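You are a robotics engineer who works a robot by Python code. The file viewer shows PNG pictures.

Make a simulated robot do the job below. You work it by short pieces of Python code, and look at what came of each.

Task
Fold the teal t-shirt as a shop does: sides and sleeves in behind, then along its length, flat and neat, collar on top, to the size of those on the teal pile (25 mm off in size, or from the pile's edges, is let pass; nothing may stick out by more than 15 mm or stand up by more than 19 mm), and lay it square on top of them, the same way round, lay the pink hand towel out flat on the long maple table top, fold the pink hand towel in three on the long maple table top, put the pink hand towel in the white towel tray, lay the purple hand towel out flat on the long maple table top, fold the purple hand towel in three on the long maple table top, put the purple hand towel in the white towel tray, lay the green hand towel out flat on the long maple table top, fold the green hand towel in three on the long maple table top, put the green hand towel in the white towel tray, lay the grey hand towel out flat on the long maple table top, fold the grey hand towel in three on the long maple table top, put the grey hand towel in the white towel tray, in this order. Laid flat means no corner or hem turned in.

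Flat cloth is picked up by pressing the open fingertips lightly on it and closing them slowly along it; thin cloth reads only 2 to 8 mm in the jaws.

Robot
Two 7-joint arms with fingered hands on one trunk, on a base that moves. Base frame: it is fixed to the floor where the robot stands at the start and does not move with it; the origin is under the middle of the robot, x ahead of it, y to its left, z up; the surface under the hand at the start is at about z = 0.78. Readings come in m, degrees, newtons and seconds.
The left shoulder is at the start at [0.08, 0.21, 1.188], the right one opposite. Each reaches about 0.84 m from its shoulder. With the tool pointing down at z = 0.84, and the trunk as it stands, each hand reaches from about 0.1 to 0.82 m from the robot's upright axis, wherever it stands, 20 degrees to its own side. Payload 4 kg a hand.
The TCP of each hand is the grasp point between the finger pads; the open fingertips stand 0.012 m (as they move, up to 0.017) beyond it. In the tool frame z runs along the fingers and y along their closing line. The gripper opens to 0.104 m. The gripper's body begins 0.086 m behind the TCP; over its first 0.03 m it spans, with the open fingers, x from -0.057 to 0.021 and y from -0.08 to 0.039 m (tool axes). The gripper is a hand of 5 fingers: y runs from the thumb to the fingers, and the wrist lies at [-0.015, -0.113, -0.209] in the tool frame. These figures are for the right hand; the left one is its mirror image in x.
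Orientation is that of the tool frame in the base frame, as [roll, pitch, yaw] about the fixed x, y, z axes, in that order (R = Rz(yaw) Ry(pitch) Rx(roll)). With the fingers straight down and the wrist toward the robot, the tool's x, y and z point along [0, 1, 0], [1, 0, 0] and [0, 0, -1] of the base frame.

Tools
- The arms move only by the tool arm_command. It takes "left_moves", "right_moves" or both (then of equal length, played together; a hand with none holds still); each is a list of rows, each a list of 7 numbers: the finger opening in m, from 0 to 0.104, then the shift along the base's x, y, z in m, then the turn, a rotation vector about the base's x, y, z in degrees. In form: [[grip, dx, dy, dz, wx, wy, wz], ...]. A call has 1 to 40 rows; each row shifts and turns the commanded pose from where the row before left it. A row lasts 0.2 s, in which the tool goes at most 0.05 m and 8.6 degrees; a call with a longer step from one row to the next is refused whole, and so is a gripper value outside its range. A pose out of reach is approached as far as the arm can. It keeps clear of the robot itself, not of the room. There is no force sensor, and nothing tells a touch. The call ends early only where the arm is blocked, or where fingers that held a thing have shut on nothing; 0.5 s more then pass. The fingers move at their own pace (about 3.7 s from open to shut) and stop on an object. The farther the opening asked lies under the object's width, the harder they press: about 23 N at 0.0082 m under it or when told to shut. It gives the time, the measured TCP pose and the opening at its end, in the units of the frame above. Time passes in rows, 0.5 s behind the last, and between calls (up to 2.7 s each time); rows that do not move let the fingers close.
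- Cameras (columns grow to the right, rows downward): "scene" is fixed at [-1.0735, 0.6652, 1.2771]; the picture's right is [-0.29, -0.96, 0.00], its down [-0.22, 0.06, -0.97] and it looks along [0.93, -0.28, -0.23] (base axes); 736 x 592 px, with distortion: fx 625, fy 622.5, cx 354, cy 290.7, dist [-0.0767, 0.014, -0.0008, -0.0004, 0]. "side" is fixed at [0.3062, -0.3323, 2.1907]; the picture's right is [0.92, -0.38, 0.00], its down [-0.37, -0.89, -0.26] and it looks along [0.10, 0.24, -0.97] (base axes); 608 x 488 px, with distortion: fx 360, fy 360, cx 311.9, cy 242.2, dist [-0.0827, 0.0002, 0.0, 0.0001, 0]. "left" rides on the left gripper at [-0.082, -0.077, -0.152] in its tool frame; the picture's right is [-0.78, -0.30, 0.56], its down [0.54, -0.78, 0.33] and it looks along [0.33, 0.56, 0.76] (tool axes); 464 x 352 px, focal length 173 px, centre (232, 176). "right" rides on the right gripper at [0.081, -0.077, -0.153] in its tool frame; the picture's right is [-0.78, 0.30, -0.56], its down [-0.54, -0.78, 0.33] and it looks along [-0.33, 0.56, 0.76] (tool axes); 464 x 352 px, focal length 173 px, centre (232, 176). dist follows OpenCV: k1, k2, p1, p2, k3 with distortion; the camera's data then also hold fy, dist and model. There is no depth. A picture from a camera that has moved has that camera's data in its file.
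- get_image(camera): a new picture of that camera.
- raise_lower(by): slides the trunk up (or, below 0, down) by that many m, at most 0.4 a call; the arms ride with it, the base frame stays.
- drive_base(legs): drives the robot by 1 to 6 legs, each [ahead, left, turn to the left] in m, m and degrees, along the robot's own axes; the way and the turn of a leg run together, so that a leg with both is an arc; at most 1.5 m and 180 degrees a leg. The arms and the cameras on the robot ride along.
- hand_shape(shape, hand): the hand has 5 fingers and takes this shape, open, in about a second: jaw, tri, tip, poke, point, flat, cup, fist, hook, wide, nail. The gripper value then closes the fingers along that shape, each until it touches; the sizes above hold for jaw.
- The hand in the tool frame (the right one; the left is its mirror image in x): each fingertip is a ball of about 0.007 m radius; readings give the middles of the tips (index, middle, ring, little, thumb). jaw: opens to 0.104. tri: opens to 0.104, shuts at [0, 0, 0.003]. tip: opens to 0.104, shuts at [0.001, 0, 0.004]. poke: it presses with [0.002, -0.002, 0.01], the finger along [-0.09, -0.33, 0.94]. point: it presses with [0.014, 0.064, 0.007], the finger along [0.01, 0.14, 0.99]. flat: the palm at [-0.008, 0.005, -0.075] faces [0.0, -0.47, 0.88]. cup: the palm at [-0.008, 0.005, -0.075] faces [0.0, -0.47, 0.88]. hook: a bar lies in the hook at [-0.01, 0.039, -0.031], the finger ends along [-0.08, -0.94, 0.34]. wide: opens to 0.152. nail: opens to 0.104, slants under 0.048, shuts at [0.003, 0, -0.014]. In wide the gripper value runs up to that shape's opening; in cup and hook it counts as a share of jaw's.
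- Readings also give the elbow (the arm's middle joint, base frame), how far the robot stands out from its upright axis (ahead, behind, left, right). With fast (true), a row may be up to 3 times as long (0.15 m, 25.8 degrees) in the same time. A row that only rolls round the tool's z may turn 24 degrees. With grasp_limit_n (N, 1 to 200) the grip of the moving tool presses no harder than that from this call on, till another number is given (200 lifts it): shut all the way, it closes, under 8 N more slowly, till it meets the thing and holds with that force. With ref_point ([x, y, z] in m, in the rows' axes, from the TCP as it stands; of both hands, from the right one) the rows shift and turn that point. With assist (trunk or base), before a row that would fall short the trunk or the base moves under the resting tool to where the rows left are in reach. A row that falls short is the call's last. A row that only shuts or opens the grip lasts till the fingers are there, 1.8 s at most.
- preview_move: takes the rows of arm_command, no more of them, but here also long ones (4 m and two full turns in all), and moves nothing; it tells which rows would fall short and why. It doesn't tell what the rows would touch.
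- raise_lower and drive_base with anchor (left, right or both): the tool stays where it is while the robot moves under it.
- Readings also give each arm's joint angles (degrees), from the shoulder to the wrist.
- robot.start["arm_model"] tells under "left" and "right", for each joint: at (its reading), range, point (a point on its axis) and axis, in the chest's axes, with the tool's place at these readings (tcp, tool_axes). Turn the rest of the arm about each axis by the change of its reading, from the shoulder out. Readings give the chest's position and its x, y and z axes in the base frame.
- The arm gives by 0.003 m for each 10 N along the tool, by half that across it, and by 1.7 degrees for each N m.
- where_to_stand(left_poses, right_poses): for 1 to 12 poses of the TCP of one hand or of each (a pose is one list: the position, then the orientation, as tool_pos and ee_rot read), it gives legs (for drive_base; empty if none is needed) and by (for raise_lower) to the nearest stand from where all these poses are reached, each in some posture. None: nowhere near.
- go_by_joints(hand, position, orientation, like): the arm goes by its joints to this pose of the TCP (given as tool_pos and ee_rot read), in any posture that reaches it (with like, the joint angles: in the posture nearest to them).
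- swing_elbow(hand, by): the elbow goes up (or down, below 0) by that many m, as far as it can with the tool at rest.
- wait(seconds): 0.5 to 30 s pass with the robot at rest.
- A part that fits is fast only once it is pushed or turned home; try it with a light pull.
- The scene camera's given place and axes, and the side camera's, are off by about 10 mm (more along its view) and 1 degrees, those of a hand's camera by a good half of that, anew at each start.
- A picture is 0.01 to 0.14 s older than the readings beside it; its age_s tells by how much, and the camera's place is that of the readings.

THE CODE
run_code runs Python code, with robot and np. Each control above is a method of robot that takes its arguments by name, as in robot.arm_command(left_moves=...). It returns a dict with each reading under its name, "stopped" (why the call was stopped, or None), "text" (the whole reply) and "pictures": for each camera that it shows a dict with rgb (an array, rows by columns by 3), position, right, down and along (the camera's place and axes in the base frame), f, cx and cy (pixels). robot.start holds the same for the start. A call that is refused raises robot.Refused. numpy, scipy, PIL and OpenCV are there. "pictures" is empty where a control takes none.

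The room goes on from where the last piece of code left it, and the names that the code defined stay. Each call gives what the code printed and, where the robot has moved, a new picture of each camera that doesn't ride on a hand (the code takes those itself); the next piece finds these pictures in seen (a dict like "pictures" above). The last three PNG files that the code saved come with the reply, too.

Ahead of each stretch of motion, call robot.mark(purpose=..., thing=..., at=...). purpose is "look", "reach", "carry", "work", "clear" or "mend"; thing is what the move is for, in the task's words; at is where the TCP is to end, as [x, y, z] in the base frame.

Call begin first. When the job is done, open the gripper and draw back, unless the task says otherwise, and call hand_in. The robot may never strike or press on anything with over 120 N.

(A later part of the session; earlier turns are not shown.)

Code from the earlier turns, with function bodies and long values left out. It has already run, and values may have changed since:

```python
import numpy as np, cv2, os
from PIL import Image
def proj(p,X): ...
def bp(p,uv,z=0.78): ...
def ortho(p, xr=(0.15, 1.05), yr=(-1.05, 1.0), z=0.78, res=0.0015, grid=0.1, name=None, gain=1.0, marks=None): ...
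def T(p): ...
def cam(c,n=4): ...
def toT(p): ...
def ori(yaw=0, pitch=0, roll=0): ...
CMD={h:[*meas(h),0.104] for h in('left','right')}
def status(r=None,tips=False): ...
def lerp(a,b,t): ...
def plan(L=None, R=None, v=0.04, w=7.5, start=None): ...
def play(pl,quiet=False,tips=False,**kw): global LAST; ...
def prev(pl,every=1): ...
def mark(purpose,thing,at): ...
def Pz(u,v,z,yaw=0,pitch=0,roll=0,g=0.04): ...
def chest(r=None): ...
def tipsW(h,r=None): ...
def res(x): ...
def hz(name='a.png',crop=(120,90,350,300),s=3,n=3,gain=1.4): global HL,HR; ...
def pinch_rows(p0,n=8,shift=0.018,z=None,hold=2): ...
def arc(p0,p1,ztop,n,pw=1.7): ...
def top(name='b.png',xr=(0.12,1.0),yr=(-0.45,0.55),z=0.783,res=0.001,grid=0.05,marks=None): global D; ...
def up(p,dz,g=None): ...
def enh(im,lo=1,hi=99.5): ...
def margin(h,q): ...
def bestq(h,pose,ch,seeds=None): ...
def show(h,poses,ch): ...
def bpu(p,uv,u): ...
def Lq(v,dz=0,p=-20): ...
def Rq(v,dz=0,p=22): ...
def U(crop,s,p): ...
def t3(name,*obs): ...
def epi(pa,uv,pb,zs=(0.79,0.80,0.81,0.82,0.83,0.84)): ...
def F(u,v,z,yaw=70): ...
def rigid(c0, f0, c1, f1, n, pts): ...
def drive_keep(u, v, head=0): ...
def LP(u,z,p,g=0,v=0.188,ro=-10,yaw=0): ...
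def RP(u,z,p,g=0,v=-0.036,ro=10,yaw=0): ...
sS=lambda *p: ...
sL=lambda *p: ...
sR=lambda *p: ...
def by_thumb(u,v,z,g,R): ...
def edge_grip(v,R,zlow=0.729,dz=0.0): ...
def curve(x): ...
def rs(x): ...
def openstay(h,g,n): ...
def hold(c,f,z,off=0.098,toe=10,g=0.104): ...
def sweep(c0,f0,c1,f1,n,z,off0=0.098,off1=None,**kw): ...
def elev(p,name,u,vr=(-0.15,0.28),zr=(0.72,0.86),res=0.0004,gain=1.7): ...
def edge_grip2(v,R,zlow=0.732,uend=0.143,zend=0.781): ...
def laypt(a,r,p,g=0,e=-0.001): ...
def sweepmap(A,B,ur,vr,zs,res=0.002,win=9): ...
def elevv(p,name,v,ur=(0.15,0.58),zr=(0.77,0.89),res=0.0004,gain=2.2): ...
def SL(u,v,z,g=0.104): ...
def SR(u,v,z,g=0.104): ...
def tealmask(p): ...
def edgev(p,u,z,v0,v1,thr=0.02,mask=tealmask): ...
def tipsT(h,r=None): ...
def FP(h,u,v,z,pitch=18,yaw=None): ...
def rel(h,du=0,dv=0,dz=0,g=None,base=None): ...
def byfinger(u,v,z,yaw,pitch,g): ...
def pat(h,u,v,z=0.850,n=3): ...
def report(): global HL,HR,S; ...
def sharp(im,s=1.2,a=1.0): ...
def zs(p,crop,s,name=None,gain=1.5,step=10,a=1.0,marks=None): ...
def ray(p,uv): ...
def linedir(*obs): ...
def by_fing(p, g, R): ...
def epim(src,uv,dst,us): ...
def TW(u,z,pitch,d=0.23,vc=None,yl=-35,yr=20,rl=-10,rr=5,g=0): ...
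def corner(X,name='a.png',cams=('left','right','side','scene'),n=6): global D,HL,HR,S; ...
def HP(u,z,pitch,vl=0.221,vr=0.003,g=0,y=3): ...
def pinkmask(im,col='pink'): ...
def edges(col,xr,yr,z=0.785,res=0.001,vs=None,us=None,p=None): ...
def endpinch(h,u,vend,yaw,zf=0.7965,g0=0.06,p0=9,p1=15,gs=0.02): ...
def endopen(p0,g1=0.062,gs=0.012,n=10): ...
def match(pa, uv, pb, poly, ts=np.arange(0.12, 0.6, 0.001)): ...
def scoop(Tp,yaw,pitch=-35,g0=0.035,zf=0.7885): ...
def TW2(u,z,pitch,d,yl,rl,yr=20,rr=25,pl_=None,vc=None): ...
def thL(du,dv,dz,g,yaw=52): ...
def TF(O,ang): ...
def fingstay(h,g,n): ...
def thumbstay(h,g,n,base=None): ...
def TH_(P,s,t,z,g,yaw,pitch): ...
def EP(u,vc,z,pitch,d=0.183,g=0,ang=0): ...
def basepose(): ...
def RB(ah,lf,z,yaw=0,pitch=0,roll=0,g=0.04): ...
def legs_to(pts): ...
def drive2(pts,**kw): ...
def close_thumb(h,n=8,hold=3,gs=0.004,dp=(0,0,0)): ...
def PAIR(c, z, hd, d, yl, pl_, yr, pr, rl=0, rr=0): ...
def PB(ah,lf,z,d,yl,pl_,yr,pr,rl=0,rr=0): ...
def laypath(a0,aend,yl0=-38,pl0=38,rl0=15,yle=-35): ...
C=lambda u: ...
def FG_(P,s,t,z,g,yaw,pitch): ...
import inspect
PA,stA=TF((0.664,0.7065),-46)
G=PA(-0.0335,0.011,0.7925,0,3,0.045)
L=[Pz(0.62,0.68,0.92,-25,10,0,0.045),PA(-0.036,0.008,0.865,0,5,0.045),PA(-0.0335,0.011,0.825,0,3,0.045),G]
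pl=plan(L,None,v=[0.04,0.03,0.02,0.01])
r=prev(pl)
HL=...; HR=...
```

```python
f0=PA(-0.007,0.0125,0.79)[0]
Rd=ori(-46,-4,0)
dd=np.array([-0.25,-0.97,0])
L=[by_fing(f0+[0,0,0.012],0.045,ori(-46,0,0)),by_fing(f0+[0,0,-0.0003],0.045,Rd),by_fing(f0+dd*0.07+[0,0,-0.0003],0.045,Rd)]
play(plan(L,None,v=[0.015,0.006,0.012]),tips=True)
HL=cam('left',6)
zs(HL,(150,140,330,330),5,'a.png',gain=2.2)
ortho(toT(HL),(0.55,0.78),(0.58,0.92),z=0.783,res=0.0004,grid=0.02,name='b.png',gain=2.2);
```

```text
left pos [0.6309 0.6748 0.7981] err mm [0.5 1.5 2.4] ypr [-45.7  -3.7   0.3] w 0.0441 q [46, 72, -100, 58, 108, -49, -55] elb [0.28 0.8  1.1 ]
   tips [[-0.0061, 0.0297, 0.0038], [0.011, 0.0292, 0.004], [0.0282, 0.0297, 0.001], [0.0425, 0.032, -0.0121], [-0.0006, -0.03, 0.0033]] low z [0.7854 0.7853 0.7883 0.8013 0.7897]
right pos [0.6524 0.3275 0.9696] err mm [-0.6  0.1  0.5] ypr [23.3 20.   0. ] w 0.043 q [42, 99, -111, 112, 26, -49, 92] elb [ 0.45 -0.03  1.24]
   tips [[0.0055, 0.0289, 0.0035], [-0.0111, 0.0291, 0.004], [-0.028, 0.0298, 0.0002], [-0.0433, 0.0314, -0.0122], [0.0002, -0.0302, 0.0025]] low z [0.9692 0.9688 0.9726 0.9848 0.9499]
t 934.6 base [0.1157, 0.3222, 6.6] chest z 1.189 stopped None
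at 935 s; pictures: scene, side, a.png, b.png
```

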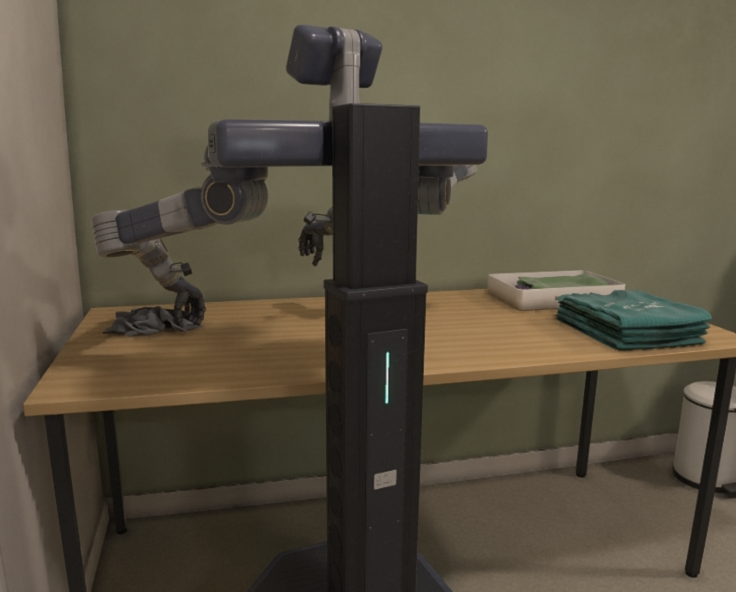

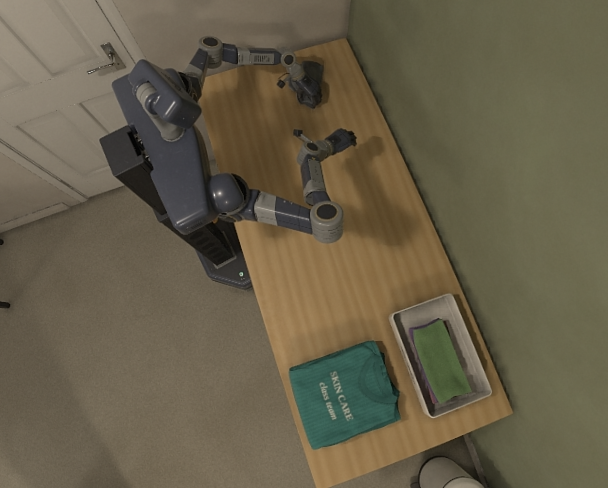

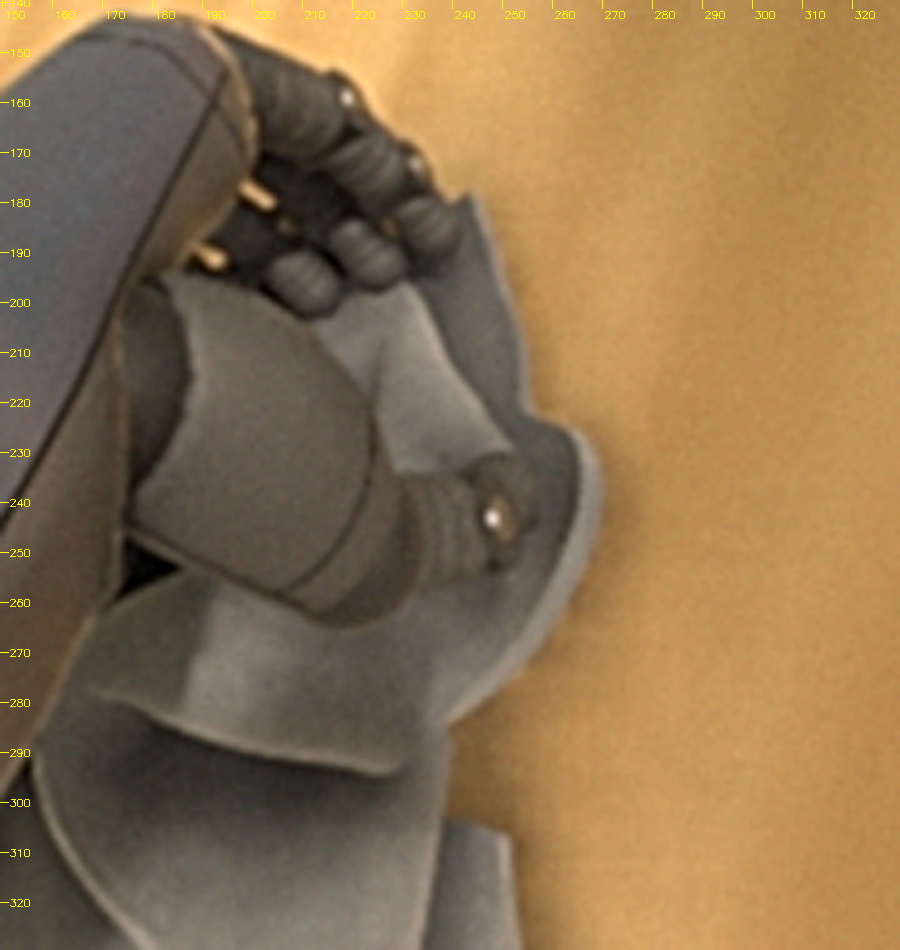

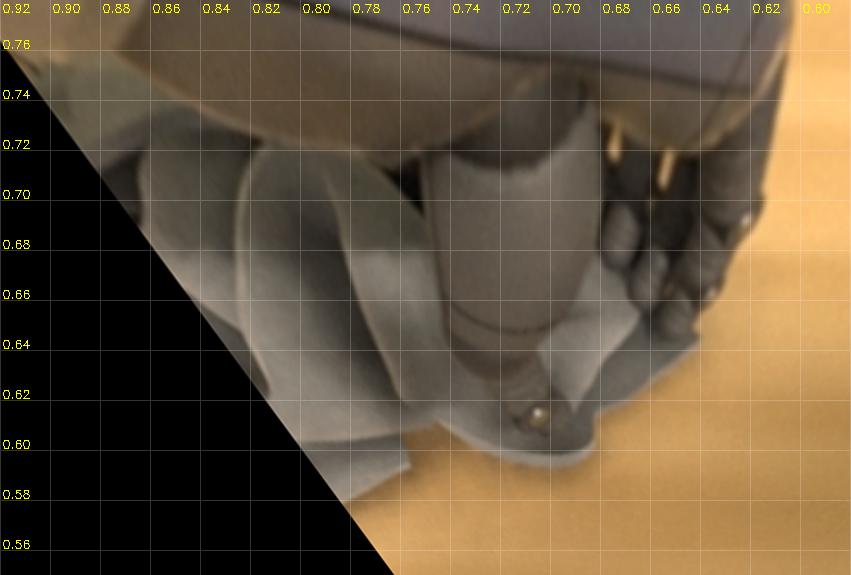

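```python
f1=f0+dd*0.07+[0,0,0.0003]
P1=by_fing(f1,0.045,ori(-46,2,0))
rows=[P1]+pinch_rows(P1,n=9,shift=-0.015,hold=3)
play({'left':rows},tips=True)
HL=cam('left',4); a=zs(HL,(170,140,310,290),6,gain=2.2)
mark('work','grey hand towel',CMD['left'][0]+[0,0,0.05])
play(plan([rel('left',-0.005,-0.01,0.05)],None,v=0.012))
HL=cam('left',4); b=zs(HL,(170,140,310,290),6,gain=2.2)
Image.fromarray(np.hstack([a,b])).save('a.png')
```

```text
left pos [0.6199 0.684  0.7959] err mm [ 0.3 -0.4  2.6] ypr [-46.2   2.1   0.1] w 0.0 q [51, 69, -98, 59, 112, -49, -63] elb [0.26 0.81 1.08]
   tips [[-0.0068, 0.0047, 0.005], [0.011, -0.0006, 0.0041], [0.0281, 0.0005, -0.0003], [0.0427, 0.0015, -0.0131], [-0.0004, -0.0054, 0.004]] low z [0.7841 0.7848 0.7893 0.8021 0.7847]
right pos [0.6526 0.3271 0.9695] err mm [-0.5 -0.4  0.4] ypr [23.2 20.   0. ] w 0.043 q [42, 99, -111, 112, 26, -49, 92] elb [ 0.45 -0.03  1.24]
   tips [[0.0055, 0.0289, 0.0035], [-0.0111, 0.0291, 0.004], [-0.028, 0.0298, 0.0002], [-0.0433, 0.0314, -0.0122], [0.0002, -0.0302, 0.0025]] low z [0.9691 0.9687 0.9725 0.9847 0.9498]
t 938.1 base [0.1157, 0.3222, 6.6] chest z 1.1887 stopped None
STOPPED stopped in row 3 (left hand): the held thing left the tool; the commanded pose is now the measured one
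clock: 939.0
left_tool_pos: [0.6587, 0.6404, 0.8158]
left_ee_rot: [178.1, 0.0, 40.3]
left_gripper_width: 0.0
left_shape: jaw
left_fingertips: [[-0.0068, 0.0047, 0.005], [0.008, -0.0012, 0.0045], [0.0278, -0.0012, 0.0006], [0.0427, 0.0015, -0.0131], [-0.0009, -0.0015, 0.0031]]
left_joint angles: [52.5, 71.4, -97.7, 63.0, 110.4, -49.6, -59.3]
left_elbow: [0.303, 0.796, 1.096]
right_tool_pos: [0.672, 0.2859, 0.9696]
right_ee_rot: [160.0, 0.0, 109.7]
right_gripper_width: 0.043
right_shape: jaw
right_fingertips: [[0.0055, 0.0289, 0.0035], [-0.0111, 0.0291, 0.004], [-0.028, 0.0298, 0.0002], [-0.0433
left pos [0.617  0.6807 0.8158] err mm [  2.3   6.3 -27.5] ypr [-46.1   1.9  -0. ] w 0.0 q [52, 71, -98, 63, 110, -50, -59] elb [0.25 0.81 1.1 ]
right pos [0.6526 0.3278 0.9696] err mm [-0.4  0.3  0.5] ypr [23.3 20.   0. ] w 0.043 q [42, 99, -111, 112, 26, -49, 92] elb [ 0.45 -0.03  1.24]
t 939.0 base [0.1157, 0.3223, 6.6] chest z 1.1887 stopped stopped in row 3 (left hand): the held thing left the tool; the commanded pose is now the measured one
at 939 s; pictures: scene, side, a.png
```

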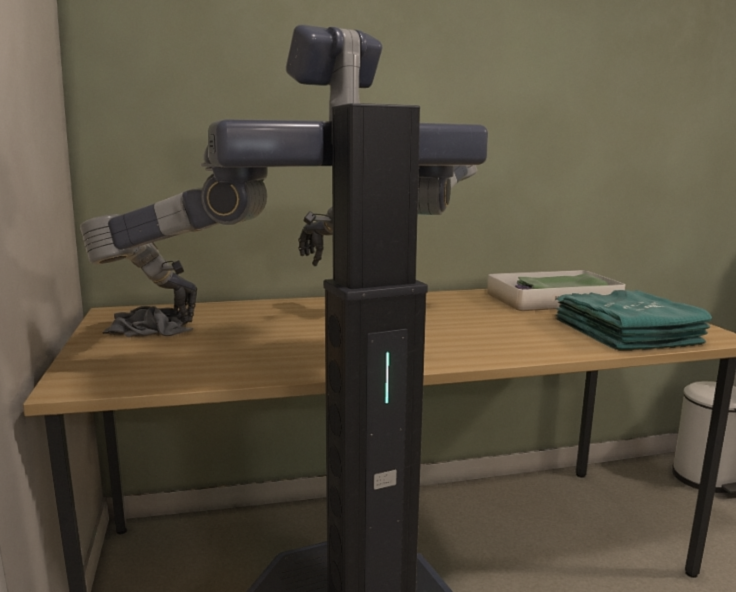

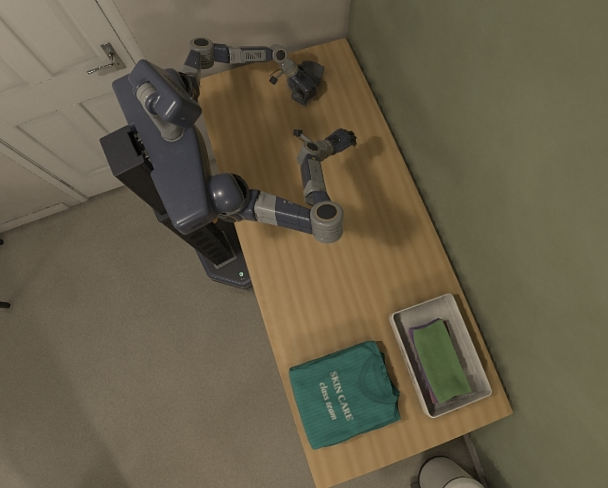

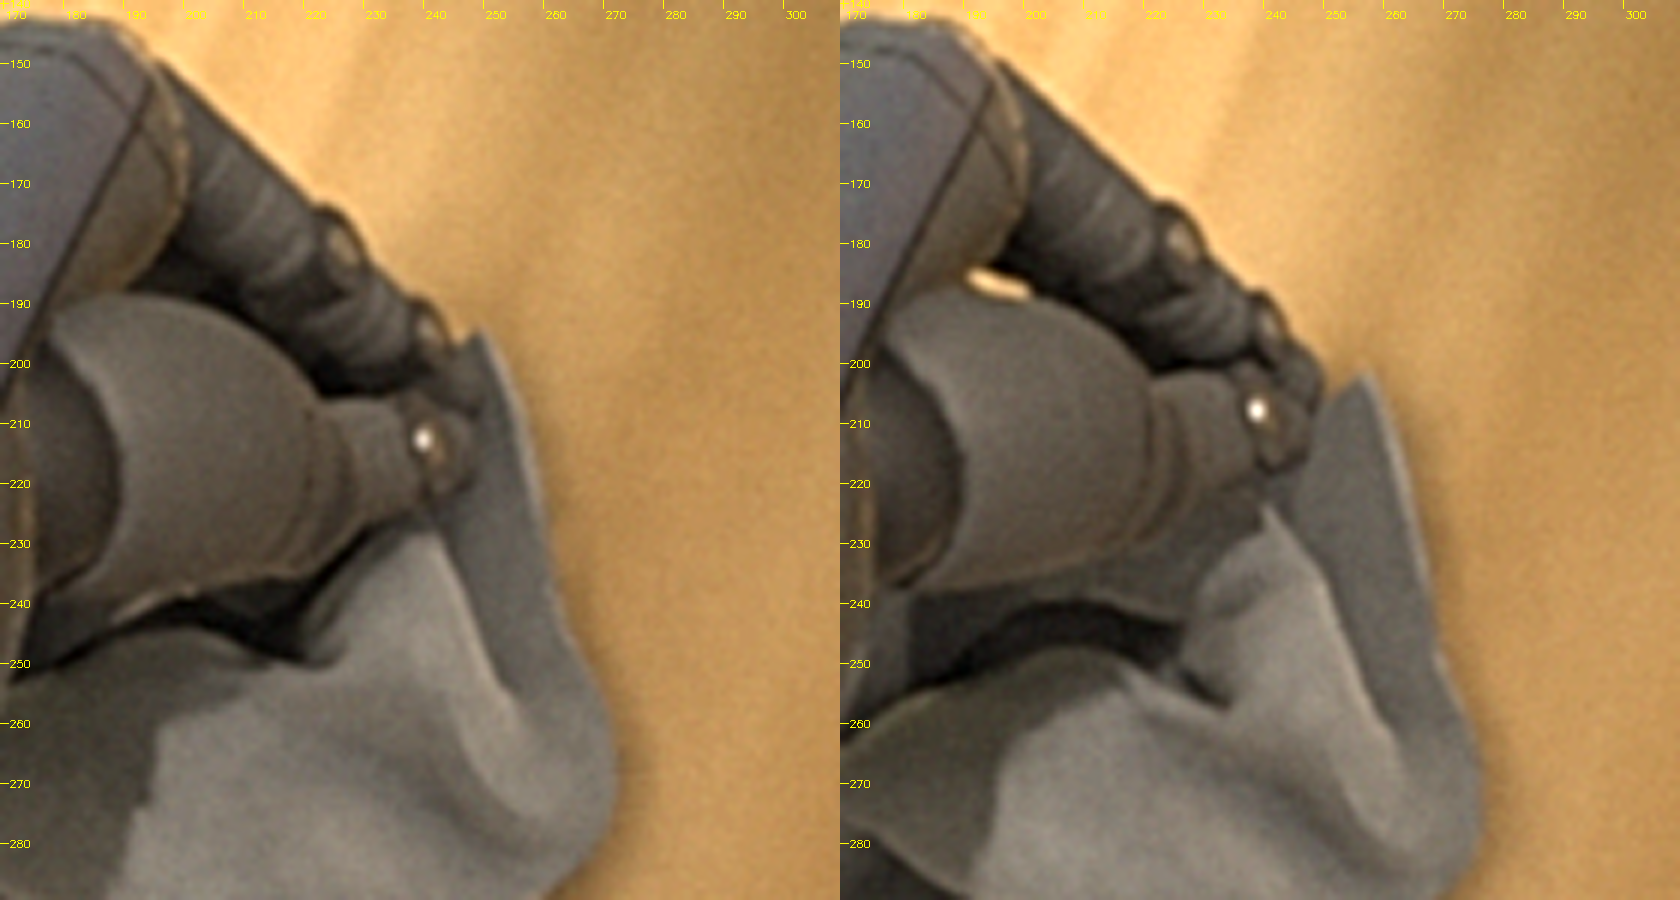

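```python
HL=cam('left',8);HR=cam('right',8);S=cam('scene',8);D=cam('side',8)
zs(HL,(120,150,330,352),5,'a.png',gain=2.2)
zs(S,(90,285,210,346),11,'b.png',gain=2.2)
c=np.round(proj(toT(HR),(0.64,0.76,0.8))[0]).astype(int);print(c)
zs(HR,(max(0,c[0]-45),max(0,c[1]-45),c[0]+45,c[1]+45),10,'c.png',gain=2.2);
```

```text
[-29  58]
at 942 s; pictures: a.png, b.png, c.png
```

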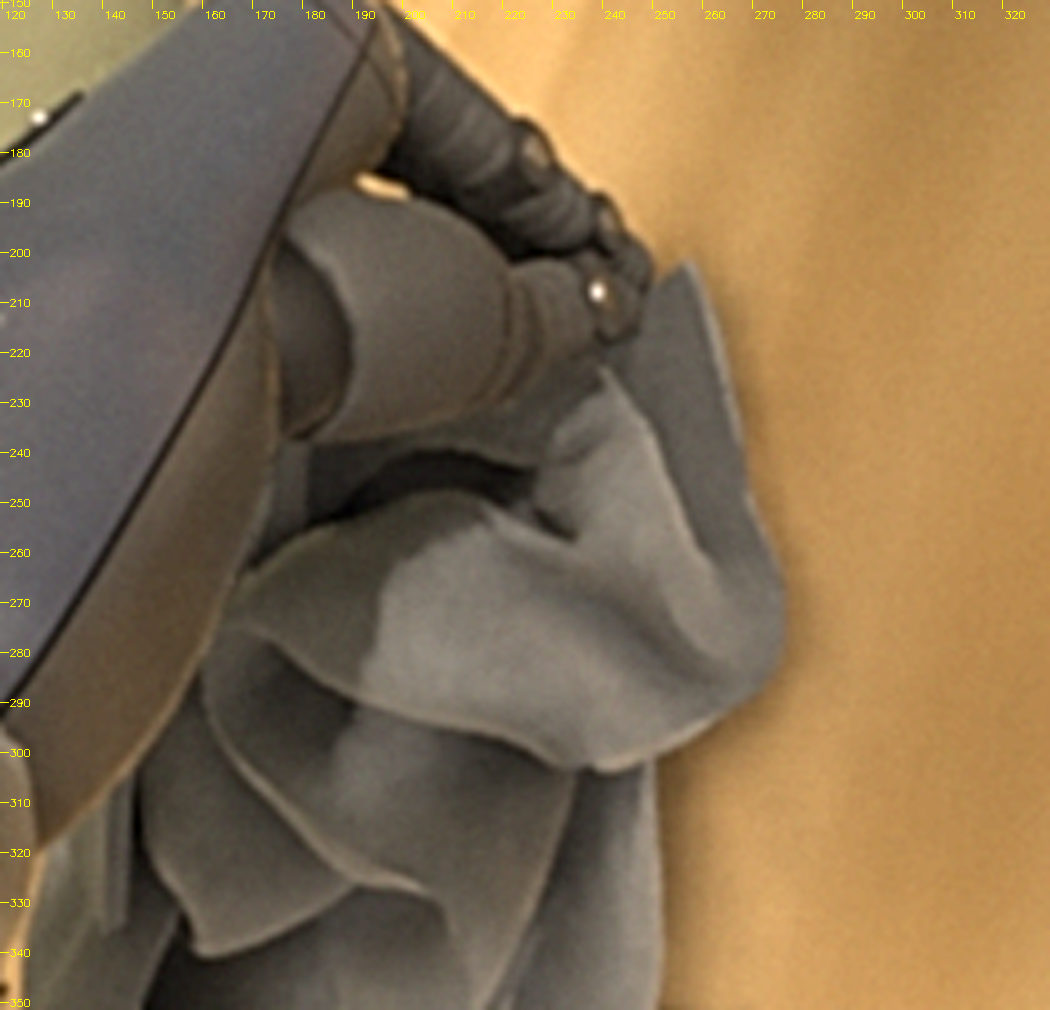

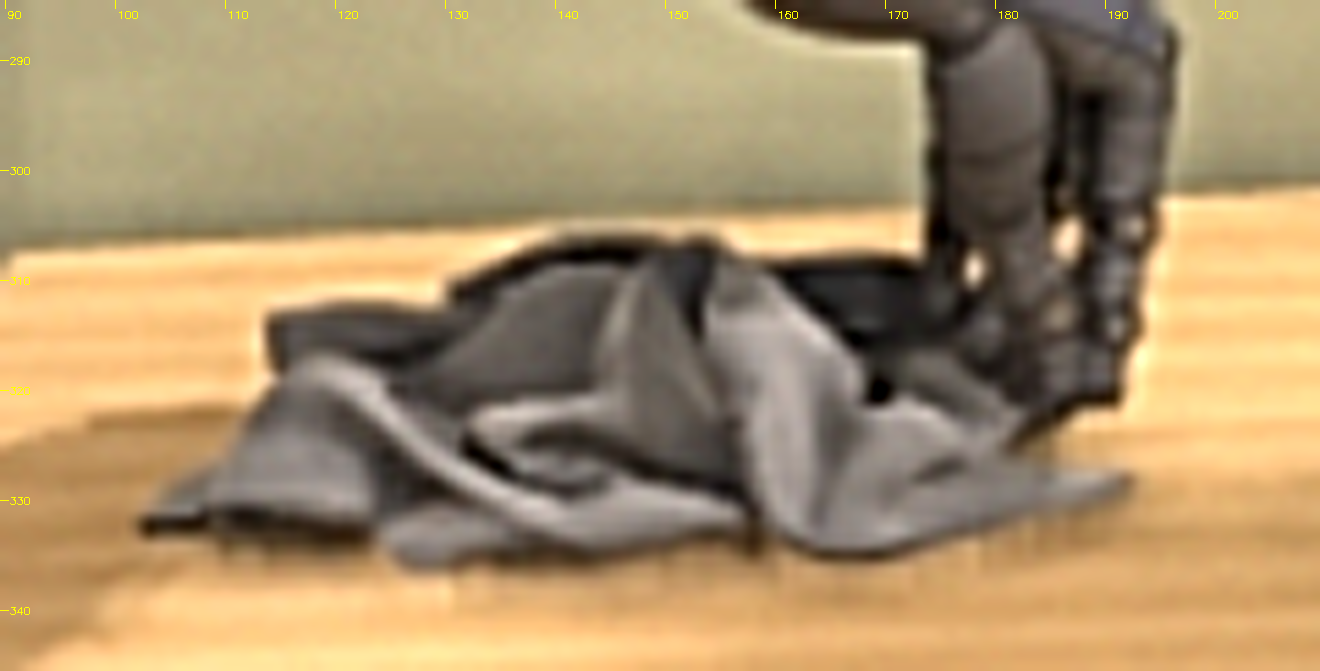

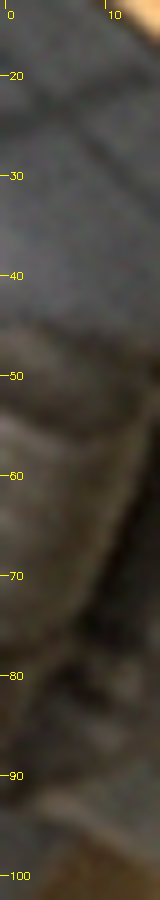

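```python
t3('A',(HL,(257,202)),(S,(192,328)))
t3('hem',(HL,(276,275)),(S,(167,334.5)))
t3('hem2',(HL,(269,247)),(S,(176,332)))
t3('fold tip',(HL,(240,223)),(S,(182,322.5)))
t3('fold low',(HL,(260,262)),(S,(172,327.5)))
t3('hem up',(HL,(237,303)),(S,(156,322)))
for uv in[(257,202),(269,247),(276,275),(248,208)]:
    print(uv,[np.round(T(bp(HL,uv,z)),4) for z in(0.783,0.79)])
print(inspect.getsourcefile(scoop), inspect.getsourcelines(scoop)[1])
zs(D,(278,55,338,115),16,'a.png',gain=2.2);
```

```text
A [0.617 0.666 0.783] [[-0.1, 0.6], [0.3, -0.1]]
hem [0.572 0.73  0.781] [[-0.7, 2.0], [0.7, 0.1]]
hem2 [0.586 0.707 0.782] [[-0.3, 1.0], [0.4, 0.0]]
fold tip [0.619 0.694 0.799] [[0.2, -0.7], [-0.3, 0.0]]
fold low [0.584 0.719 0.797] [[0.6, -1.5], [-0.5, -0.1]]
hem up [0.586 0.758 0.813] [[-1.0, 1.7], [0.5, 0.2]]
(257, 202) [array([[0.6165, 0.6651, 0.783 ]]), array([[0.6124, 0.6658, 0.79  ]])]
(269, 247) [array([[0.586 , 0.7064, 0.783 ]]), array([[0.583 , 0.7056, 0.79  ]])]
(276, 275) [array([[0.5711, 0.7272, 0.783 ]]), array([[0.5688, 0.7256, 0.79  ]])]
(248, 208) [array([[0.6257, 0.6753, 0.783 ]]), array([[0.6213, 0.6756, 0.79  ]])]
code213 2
at 942 s; pictures: a.png
```

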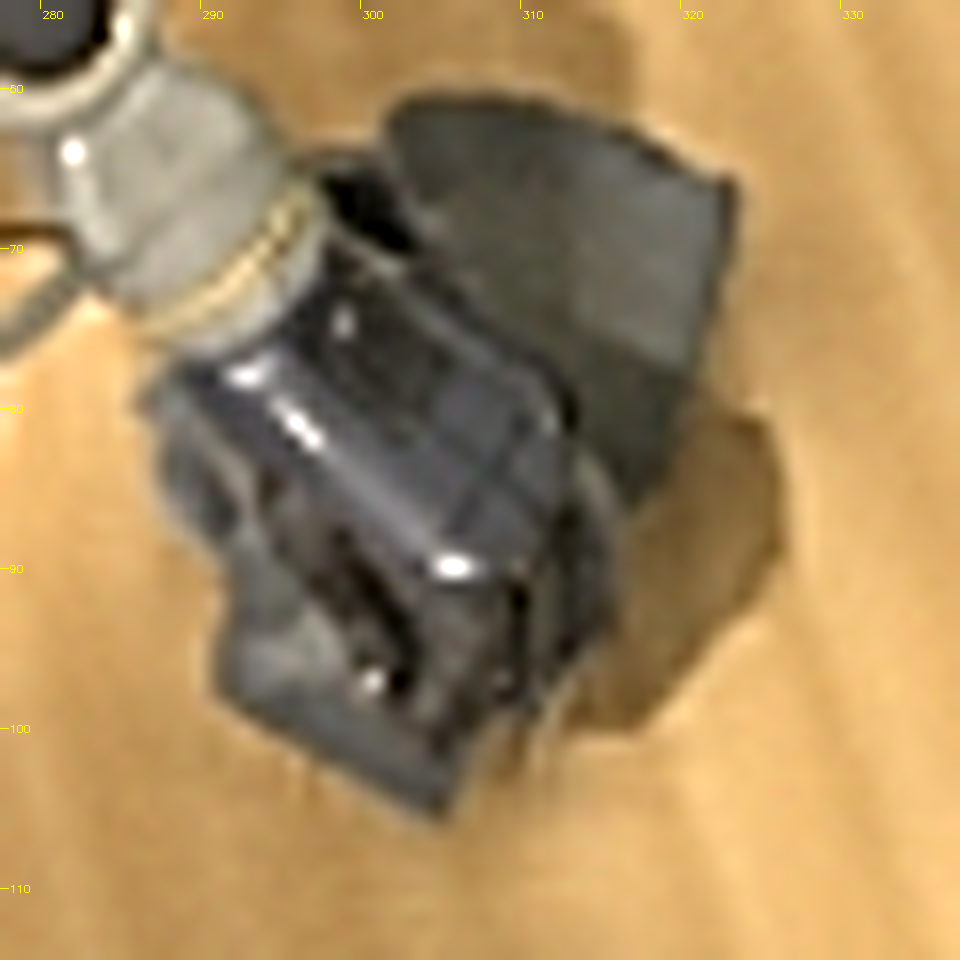

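```python
for uv in[(323.5,66),(302,61.5),(312,61),(321,77),(317,87),(298,65),(286.5,80),(291,97)]:
    print(uv,[ (np.round(T(bp(D,uv,z))[0],3).tolist(),np.round(proj(toT(S),T(bp(D,uv,z))[0])[0],1).tolist()) for z in(0.783,0.80,0.82,0.84)])
ortho(toT(D),(0.52,0.85),(0.62,1.0),z=0.80,res=0.0004,grid=0.05,name='c.png',gain=2.2);
zs(S,(95,298,200,342),14,'b.png',gain=2.8);
```

```text
(323.5, 66) [([0.774, 0.851, 0.783], [130.0, 316.6]), ([0.768, 0.837, 0.8], [134.2, 311.3]), ([0.762, 0.821, 0.82], [139.2, 305.0]), ([0.756, 0.804, 0.84], [144.3, 298.7])]
(302, 61.5) [([0.685, 0.911, 0.783], [104.5, 325.9]), ([0.681, 0.896, 0.8], [109.1, 320.3]), ([0.676, 0.879, 0.82], [114.6, 313.6]), ([0.671, 0.861, 0.84], [120.2, 306.8])]
(312, 61) [([0.732, 0.898, 0.783], [111.7, 321.3]), ([0.727, 0.883, 0.8], [116.1, 315.8]), ([0.721, 0.866, 0.82], [121.5, 309.3]), ([0.715, 0.849, 0.84], [126.8, 302.8])]
(321, 77) [([0.741, 0.794, 0.783], [148.8, 318.4]), ([0.736, 0.781, 0.8], [152.9, 313.1]), ([0.73, 0.765, 0.82], [157.8, 306.7]), ([0.724, 0.749, 0.84], [162.8, 300.3])]
(317, 87) [([0.704, 0.746, 0.783], [164.8, 320.9]), ([0.7, 0.733, 0.8], [168.8, 315.4]), ([0.694, 0.718, 0.82], [173.6, 308.9]), ([0.689, 0.703, 0.84], [178.5, 302.4])]
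(298, 65) [([0.66, 0.897, 0.783], [108.1, 328.1]), ([0.656, 0.882, 0.8], [112.8, 322.4]), ([0.652, 0.865, 0.82], [118.4, 315.6]), ([0.647, 0.848, 0.84], [124.0, 308.7])]
(286.5, 80) [([0.582, 0.831, 0.783], [129.1, 334.9]), ([0.579, 0.817, 0.8], [133.8, 328.9]), ([0.575, 0.801, 0.82], [139.3, 321.8]), ([0.571, 0.785, 0.84], [144.9, 314.6])]
(291, 97) [([0.572, 0.733, 0.783], [166.6, 333.8]), ([0.569, 0.72, 0.8], [170.9, 327.8]), ([0.566, 0.705, 0.82], [176.0, 320.7]), ([0.562, 0.69, 0.84], [181.1, 313.6])]
at 942 s; pictures: c.png, b.png
```

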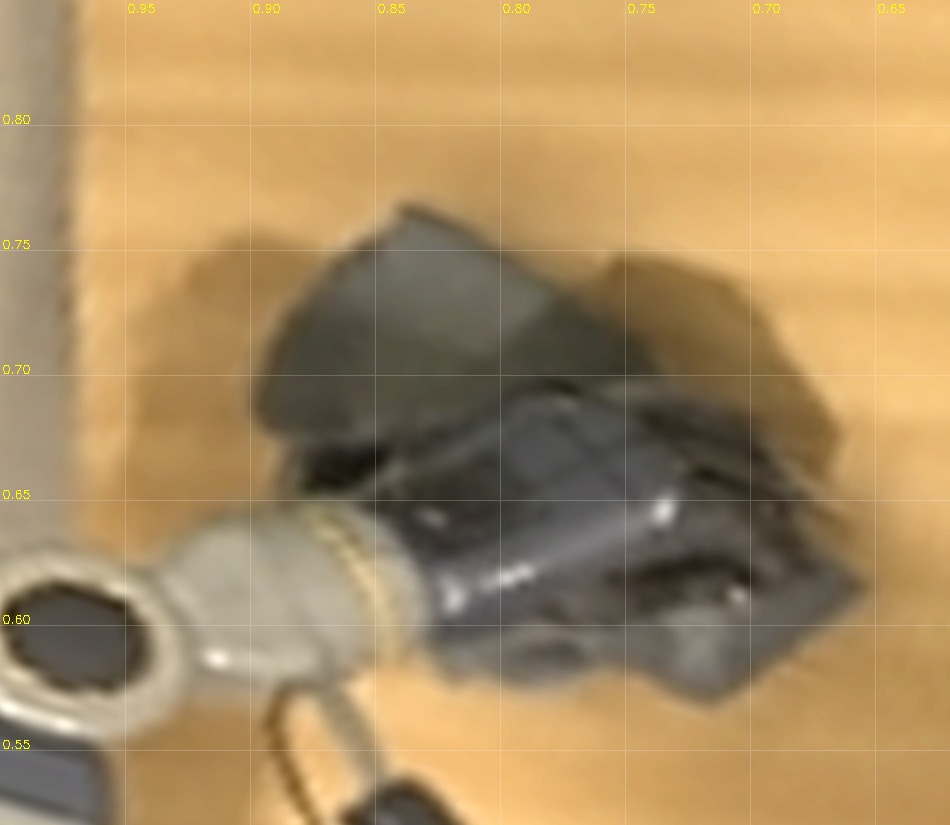

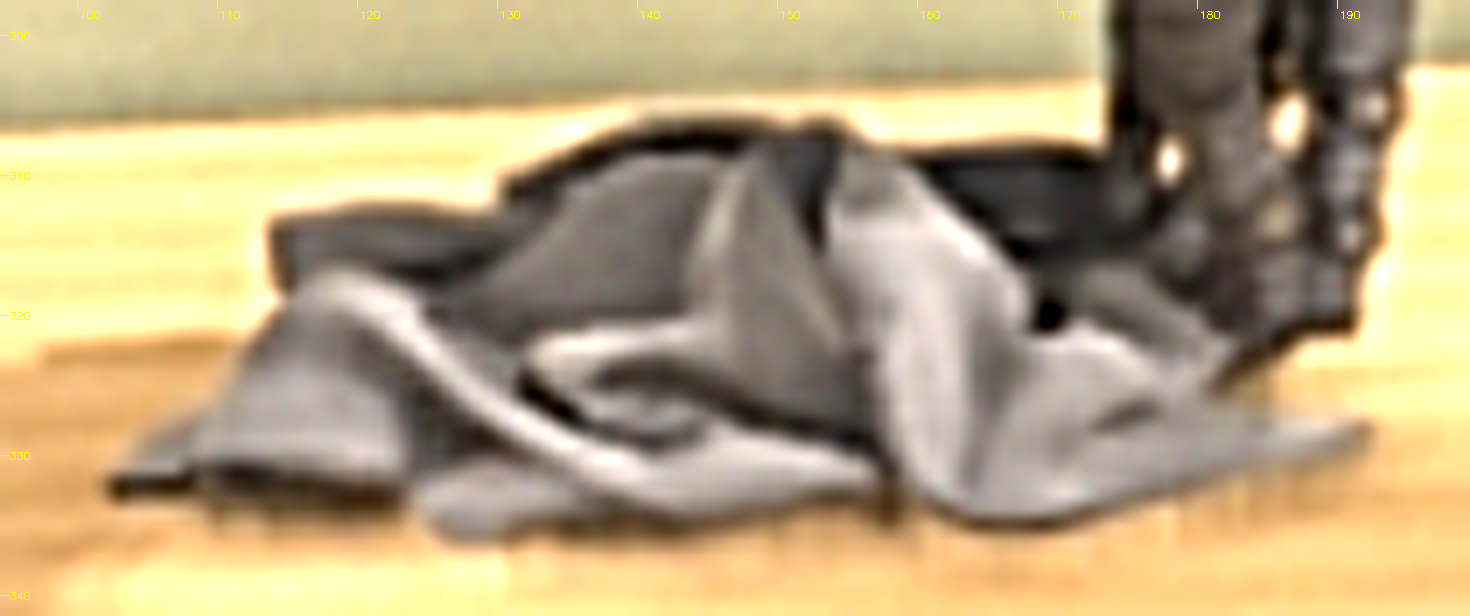

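```python
A0=np.array([0.6165,0.665,0]); e1=np.array([-0.593,0.805,0]); e2=np.array([0.805,0.593,0])
def by_mid(p,g,R): return (np.array(p,float)-R@np.array([0.011,g/2+0.007,0.004]),R,g)
Rd=ori(-60,0.5,2)
m0=A0+e1*0.007+e2*0.0065+[0,0,0.7895]
L=[by_mid(m0+[-0.004,-0.004,0.035],0.045,Rd),by_mid(m0+[0,0,0.012],0.045,Rd),by_mid(m0,0.045,Rd)]
Rr=[Pz(0.56,0.06,0.97,20,20,0,0.045),None,None]
pl=plan(L,Rr,v=[0.03,0.012,0.006]); 
pl['left']=plan(L,None,v=[0.002,0.012,0.006])['left']
n=len(pl['left']); pl['right']=[lerp(tuple(CMD['right']),Rr[0],min(1,(i+1)/(n-2))) for i in range(n)]
print(n); r=prev(pl)
mv=np.array([-0.085,-0.36,0])
pl2=plan([by_mid(m0+mv,0.045,Rd)],None,v=0.02,start={'left':L[-1]})
r2=prev({'left':pl['left']+pl2['left'],'right':pl['right']+[pl['right'][-1]]*len(pl2['left'])})
```

```text
20
20 rows, every 1 : every row is in reach
left fingertips at the last pose, as now bent (base frame): [[0.633, 0.647, 0.788], [0.643, 0.659, 0.79], [0.661, 0.668, 0.794], [0.675, 0.673, 0.807], [0.635, 0.655, 0.79]]
right fingertips at the last pose, as now bent (base frame): [[0.588, 0.038, 0.976], [0.593, 0.021, 0.976], [0.597, 0.005, 0.98], [0.6, -0.01, 0.992], [0.536, 0.016, 0.957]]
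39 rows, every 1 : every row is in reach
left fingertips at the last pose, as now bent (base frame): [[0.524, 0.294, 0.788], [0.535, 0.306, 0.79], [0.553, 0.315, 0.794], [0.567, 0.319, 0.807], [0.527, 0.302, 0.79]]
right fingertips at the last pose, as now bent (base frame): [[0.588, 0.038, 0.976], [0.593, 0.021, 0.976], [0.597, 0.005, 0.98], [0.6, -0.01, 0.992], [0.536, 0.016, 0.957]]
at 944 s; pictures: scene, side
```

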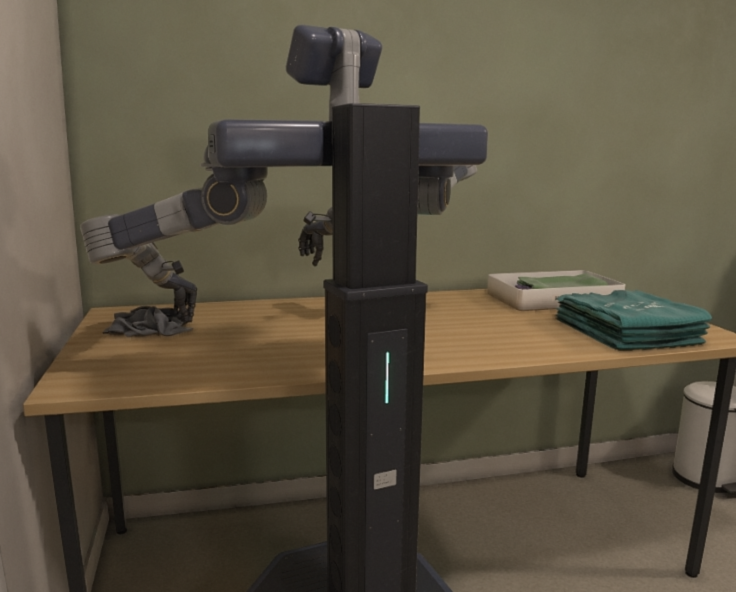

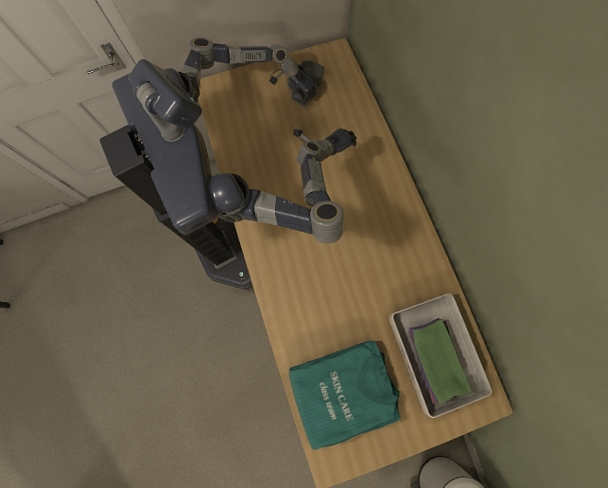

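```python
mark('mend','grey hand towel',(m0+mv))
pl={'left':plan(L,None,v=[0.0035,0.012,0.006])['left']}
n=len(pl['left']); pl['right']=[lerp(tuple(CMD['right']),Rr[0],min(1,(i+1)/(n-2))) for i in range(n)]
play(pl,tips=True)
HL=cam('left',4); a=zs(HL,(150,140,310,330),5,gain=2.2)
play(plan([by_mid(m0+mv*0.42,0.045,Rd)],None,v=0.02))
HL=cam('left',4); b=zs(HL,(150,140,310,330),5,gain=2.2)
Image.fromarray(np.hstack([a,b])).save('a.png')
top('c.png',(0.42,0.85),(0.4,1.0),0.79,0.0006)
```

```text
left pos [0.5932 0.6946 0.794 ] err mm [0.  0.1 1.1] ypr [-60.    0.6   1.9] w 0.0451 q [52, 68, -95, 58, 112, -59, -78] elb [0.25 0.81 1.08]
   tips [[-0.005, 0.0284, 0.0044], [0.0114, 0.0305, 0.0042], [0.0268, 0.03, -0.0003], [0.0429, 0.0317, -0.0125], [0.0008, -0.0304, 0.0034]] low z [0.7827 0.7835 0.7885 0.8012 0.7833]
right pos [0.5609 0.0592 0.9706] err mm [ 0.9 -0.8  0.6] ypr [19.8 20.3  0.1] w 0.043 q [90, 19, -45, 124, 54, -87, -28] elb [0.21 0.05 0.9 ]
   tips [[0.0055, 0.0289, 0.0035], [-0.0111, 0.0291, 0.004], [-0.028, 0.0298, 0.0002], [-0.0433, 0.0314, -0.0122], [0.0002, -0.0302, 0.0025]] low z [0.9704 0.9699 0.9737 0.9859 0.9508]
t 950.7 base [0.1157, 0.3222, 6.6] chest z 1.1882 stopped None
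left pos [0.5583 0.5437 0.7941] err mm [0.8 0.4 1.2] ypr [-59.9   0.3   2. ] w 0.0448 q [49, 70, -107, 83, 97, -40, -46] elb [0.27 0.81 1.09]
right pos [0.561  0.0589 0.9705] err mm [ 1.  -1.1  0.5] ypr [19.8 20.2  0.1] w 0.043 q [91, 19, -45, 124, 54, -87, -28] elb [0.21 0.05 0.9 ]
t 952.8 base [0.1157, 0.3222, 6.6] chest z 1.1886 stopped None
at 953 s; pictures: scene, side, a.png, c.png
```

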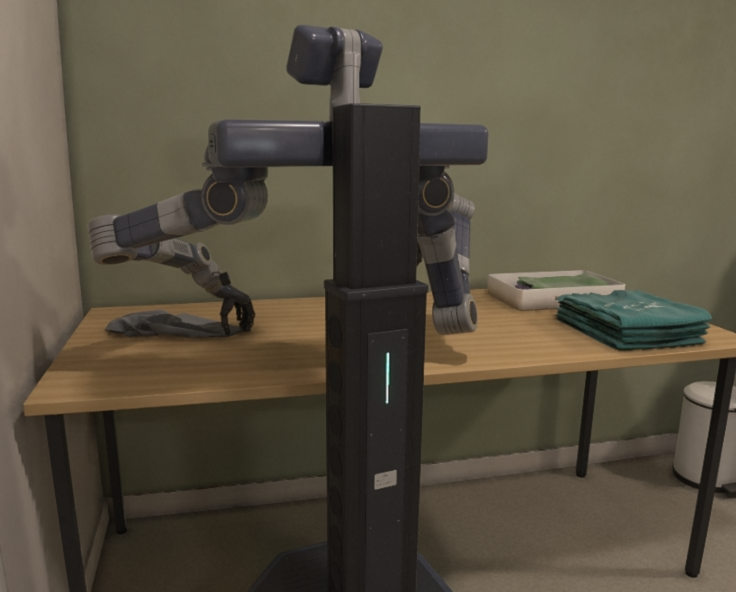

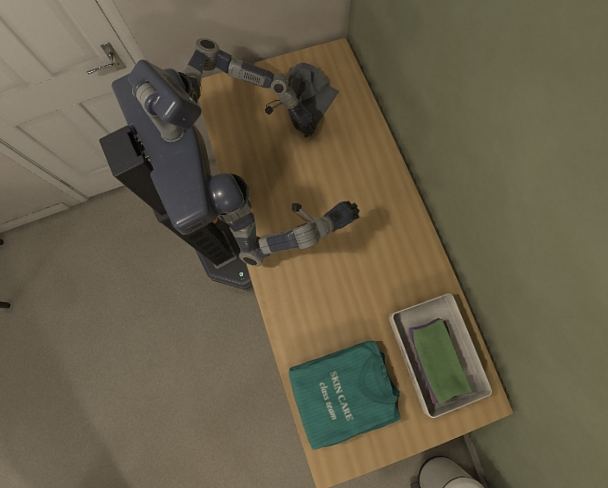

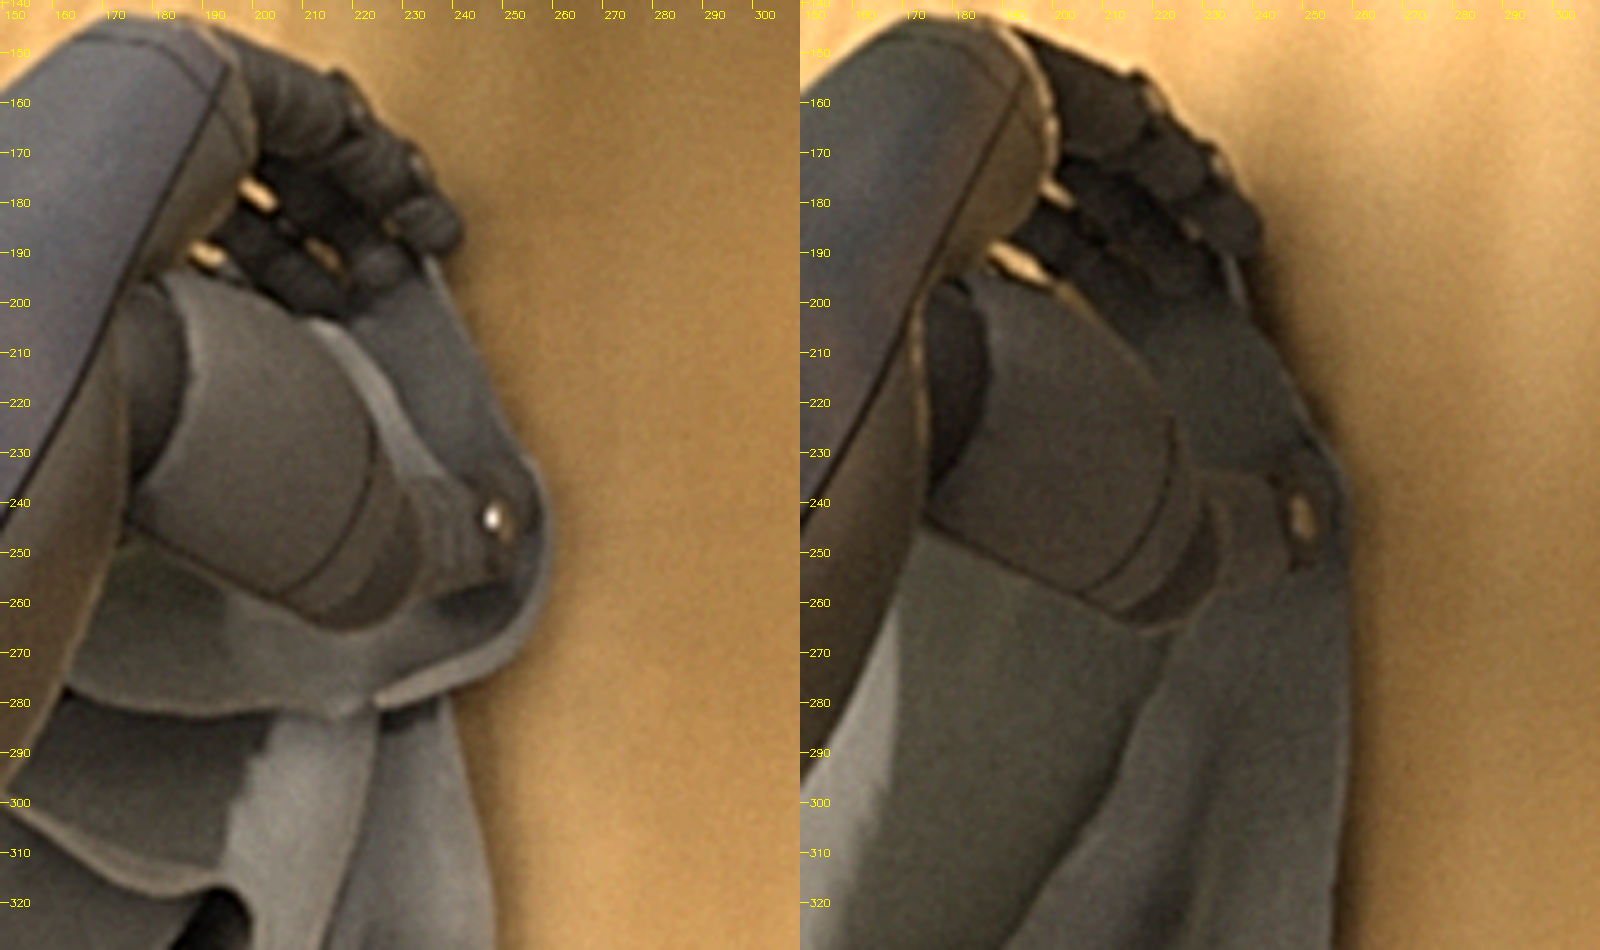

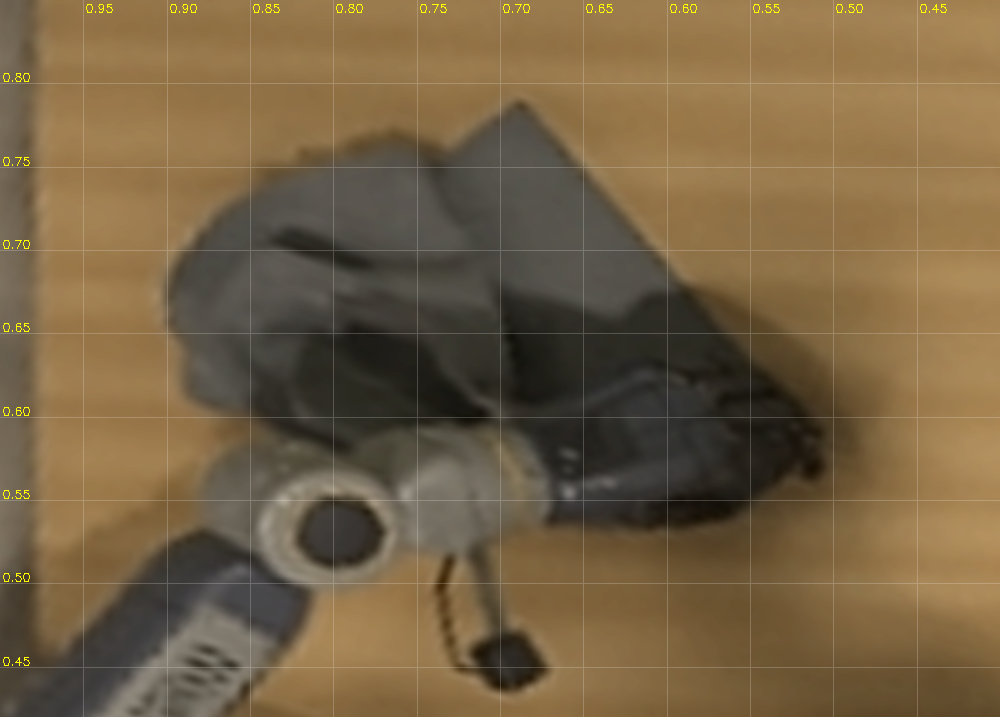

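```python
m1=m0+mv*0.42+np.array([-0.08,-0.24,0])
pl=plan([by_mid(m1,0.045,Rd)],None,v=0.022)
if 'every row' in prev(pl)['text']:
    play(pl)
    HL=cam('left',4); zs(HL,(110,140,330,352),4,'a.png',gain=2.2)
    top('c.png',(0.36,0.85),(0.15,0.9),0.785,0.0006)
```

```text
12 rows, every 1 : every row is in reach
left fingertips at the last pose, as now bent (base frame): [[0.505, 0.244, 0.789], [0.52, 0.252, 0.789], [0.534, 0.258, 0.794], [0.549, 0.263, 0.806], [0.483, 0.3, 0.789]]
left pos [0.4778 0.3031 0.7941] err mm [ 0.3 -0.2  1.2] ypr [-60.    0.3   2. ] w 0.0451 q [19, 61, -106, 96, 44, -44, 21] elb [0.36 0.7  1.05]
right pos [0.561  0.0582 0.9703] err mm [ 1.  -1.8  0.3] ypr [19.8 20.3  0.1] w 0.043 q [91, 19, -45, 124, 54, -87, -28] elb [0.21 0.05 0.9 ]
t 956.0 base [0.1157, 0.3222, 6.6] chest z 1.1887 stopped None
at 956 s; pictures: scene, side, a.png, c.png
```

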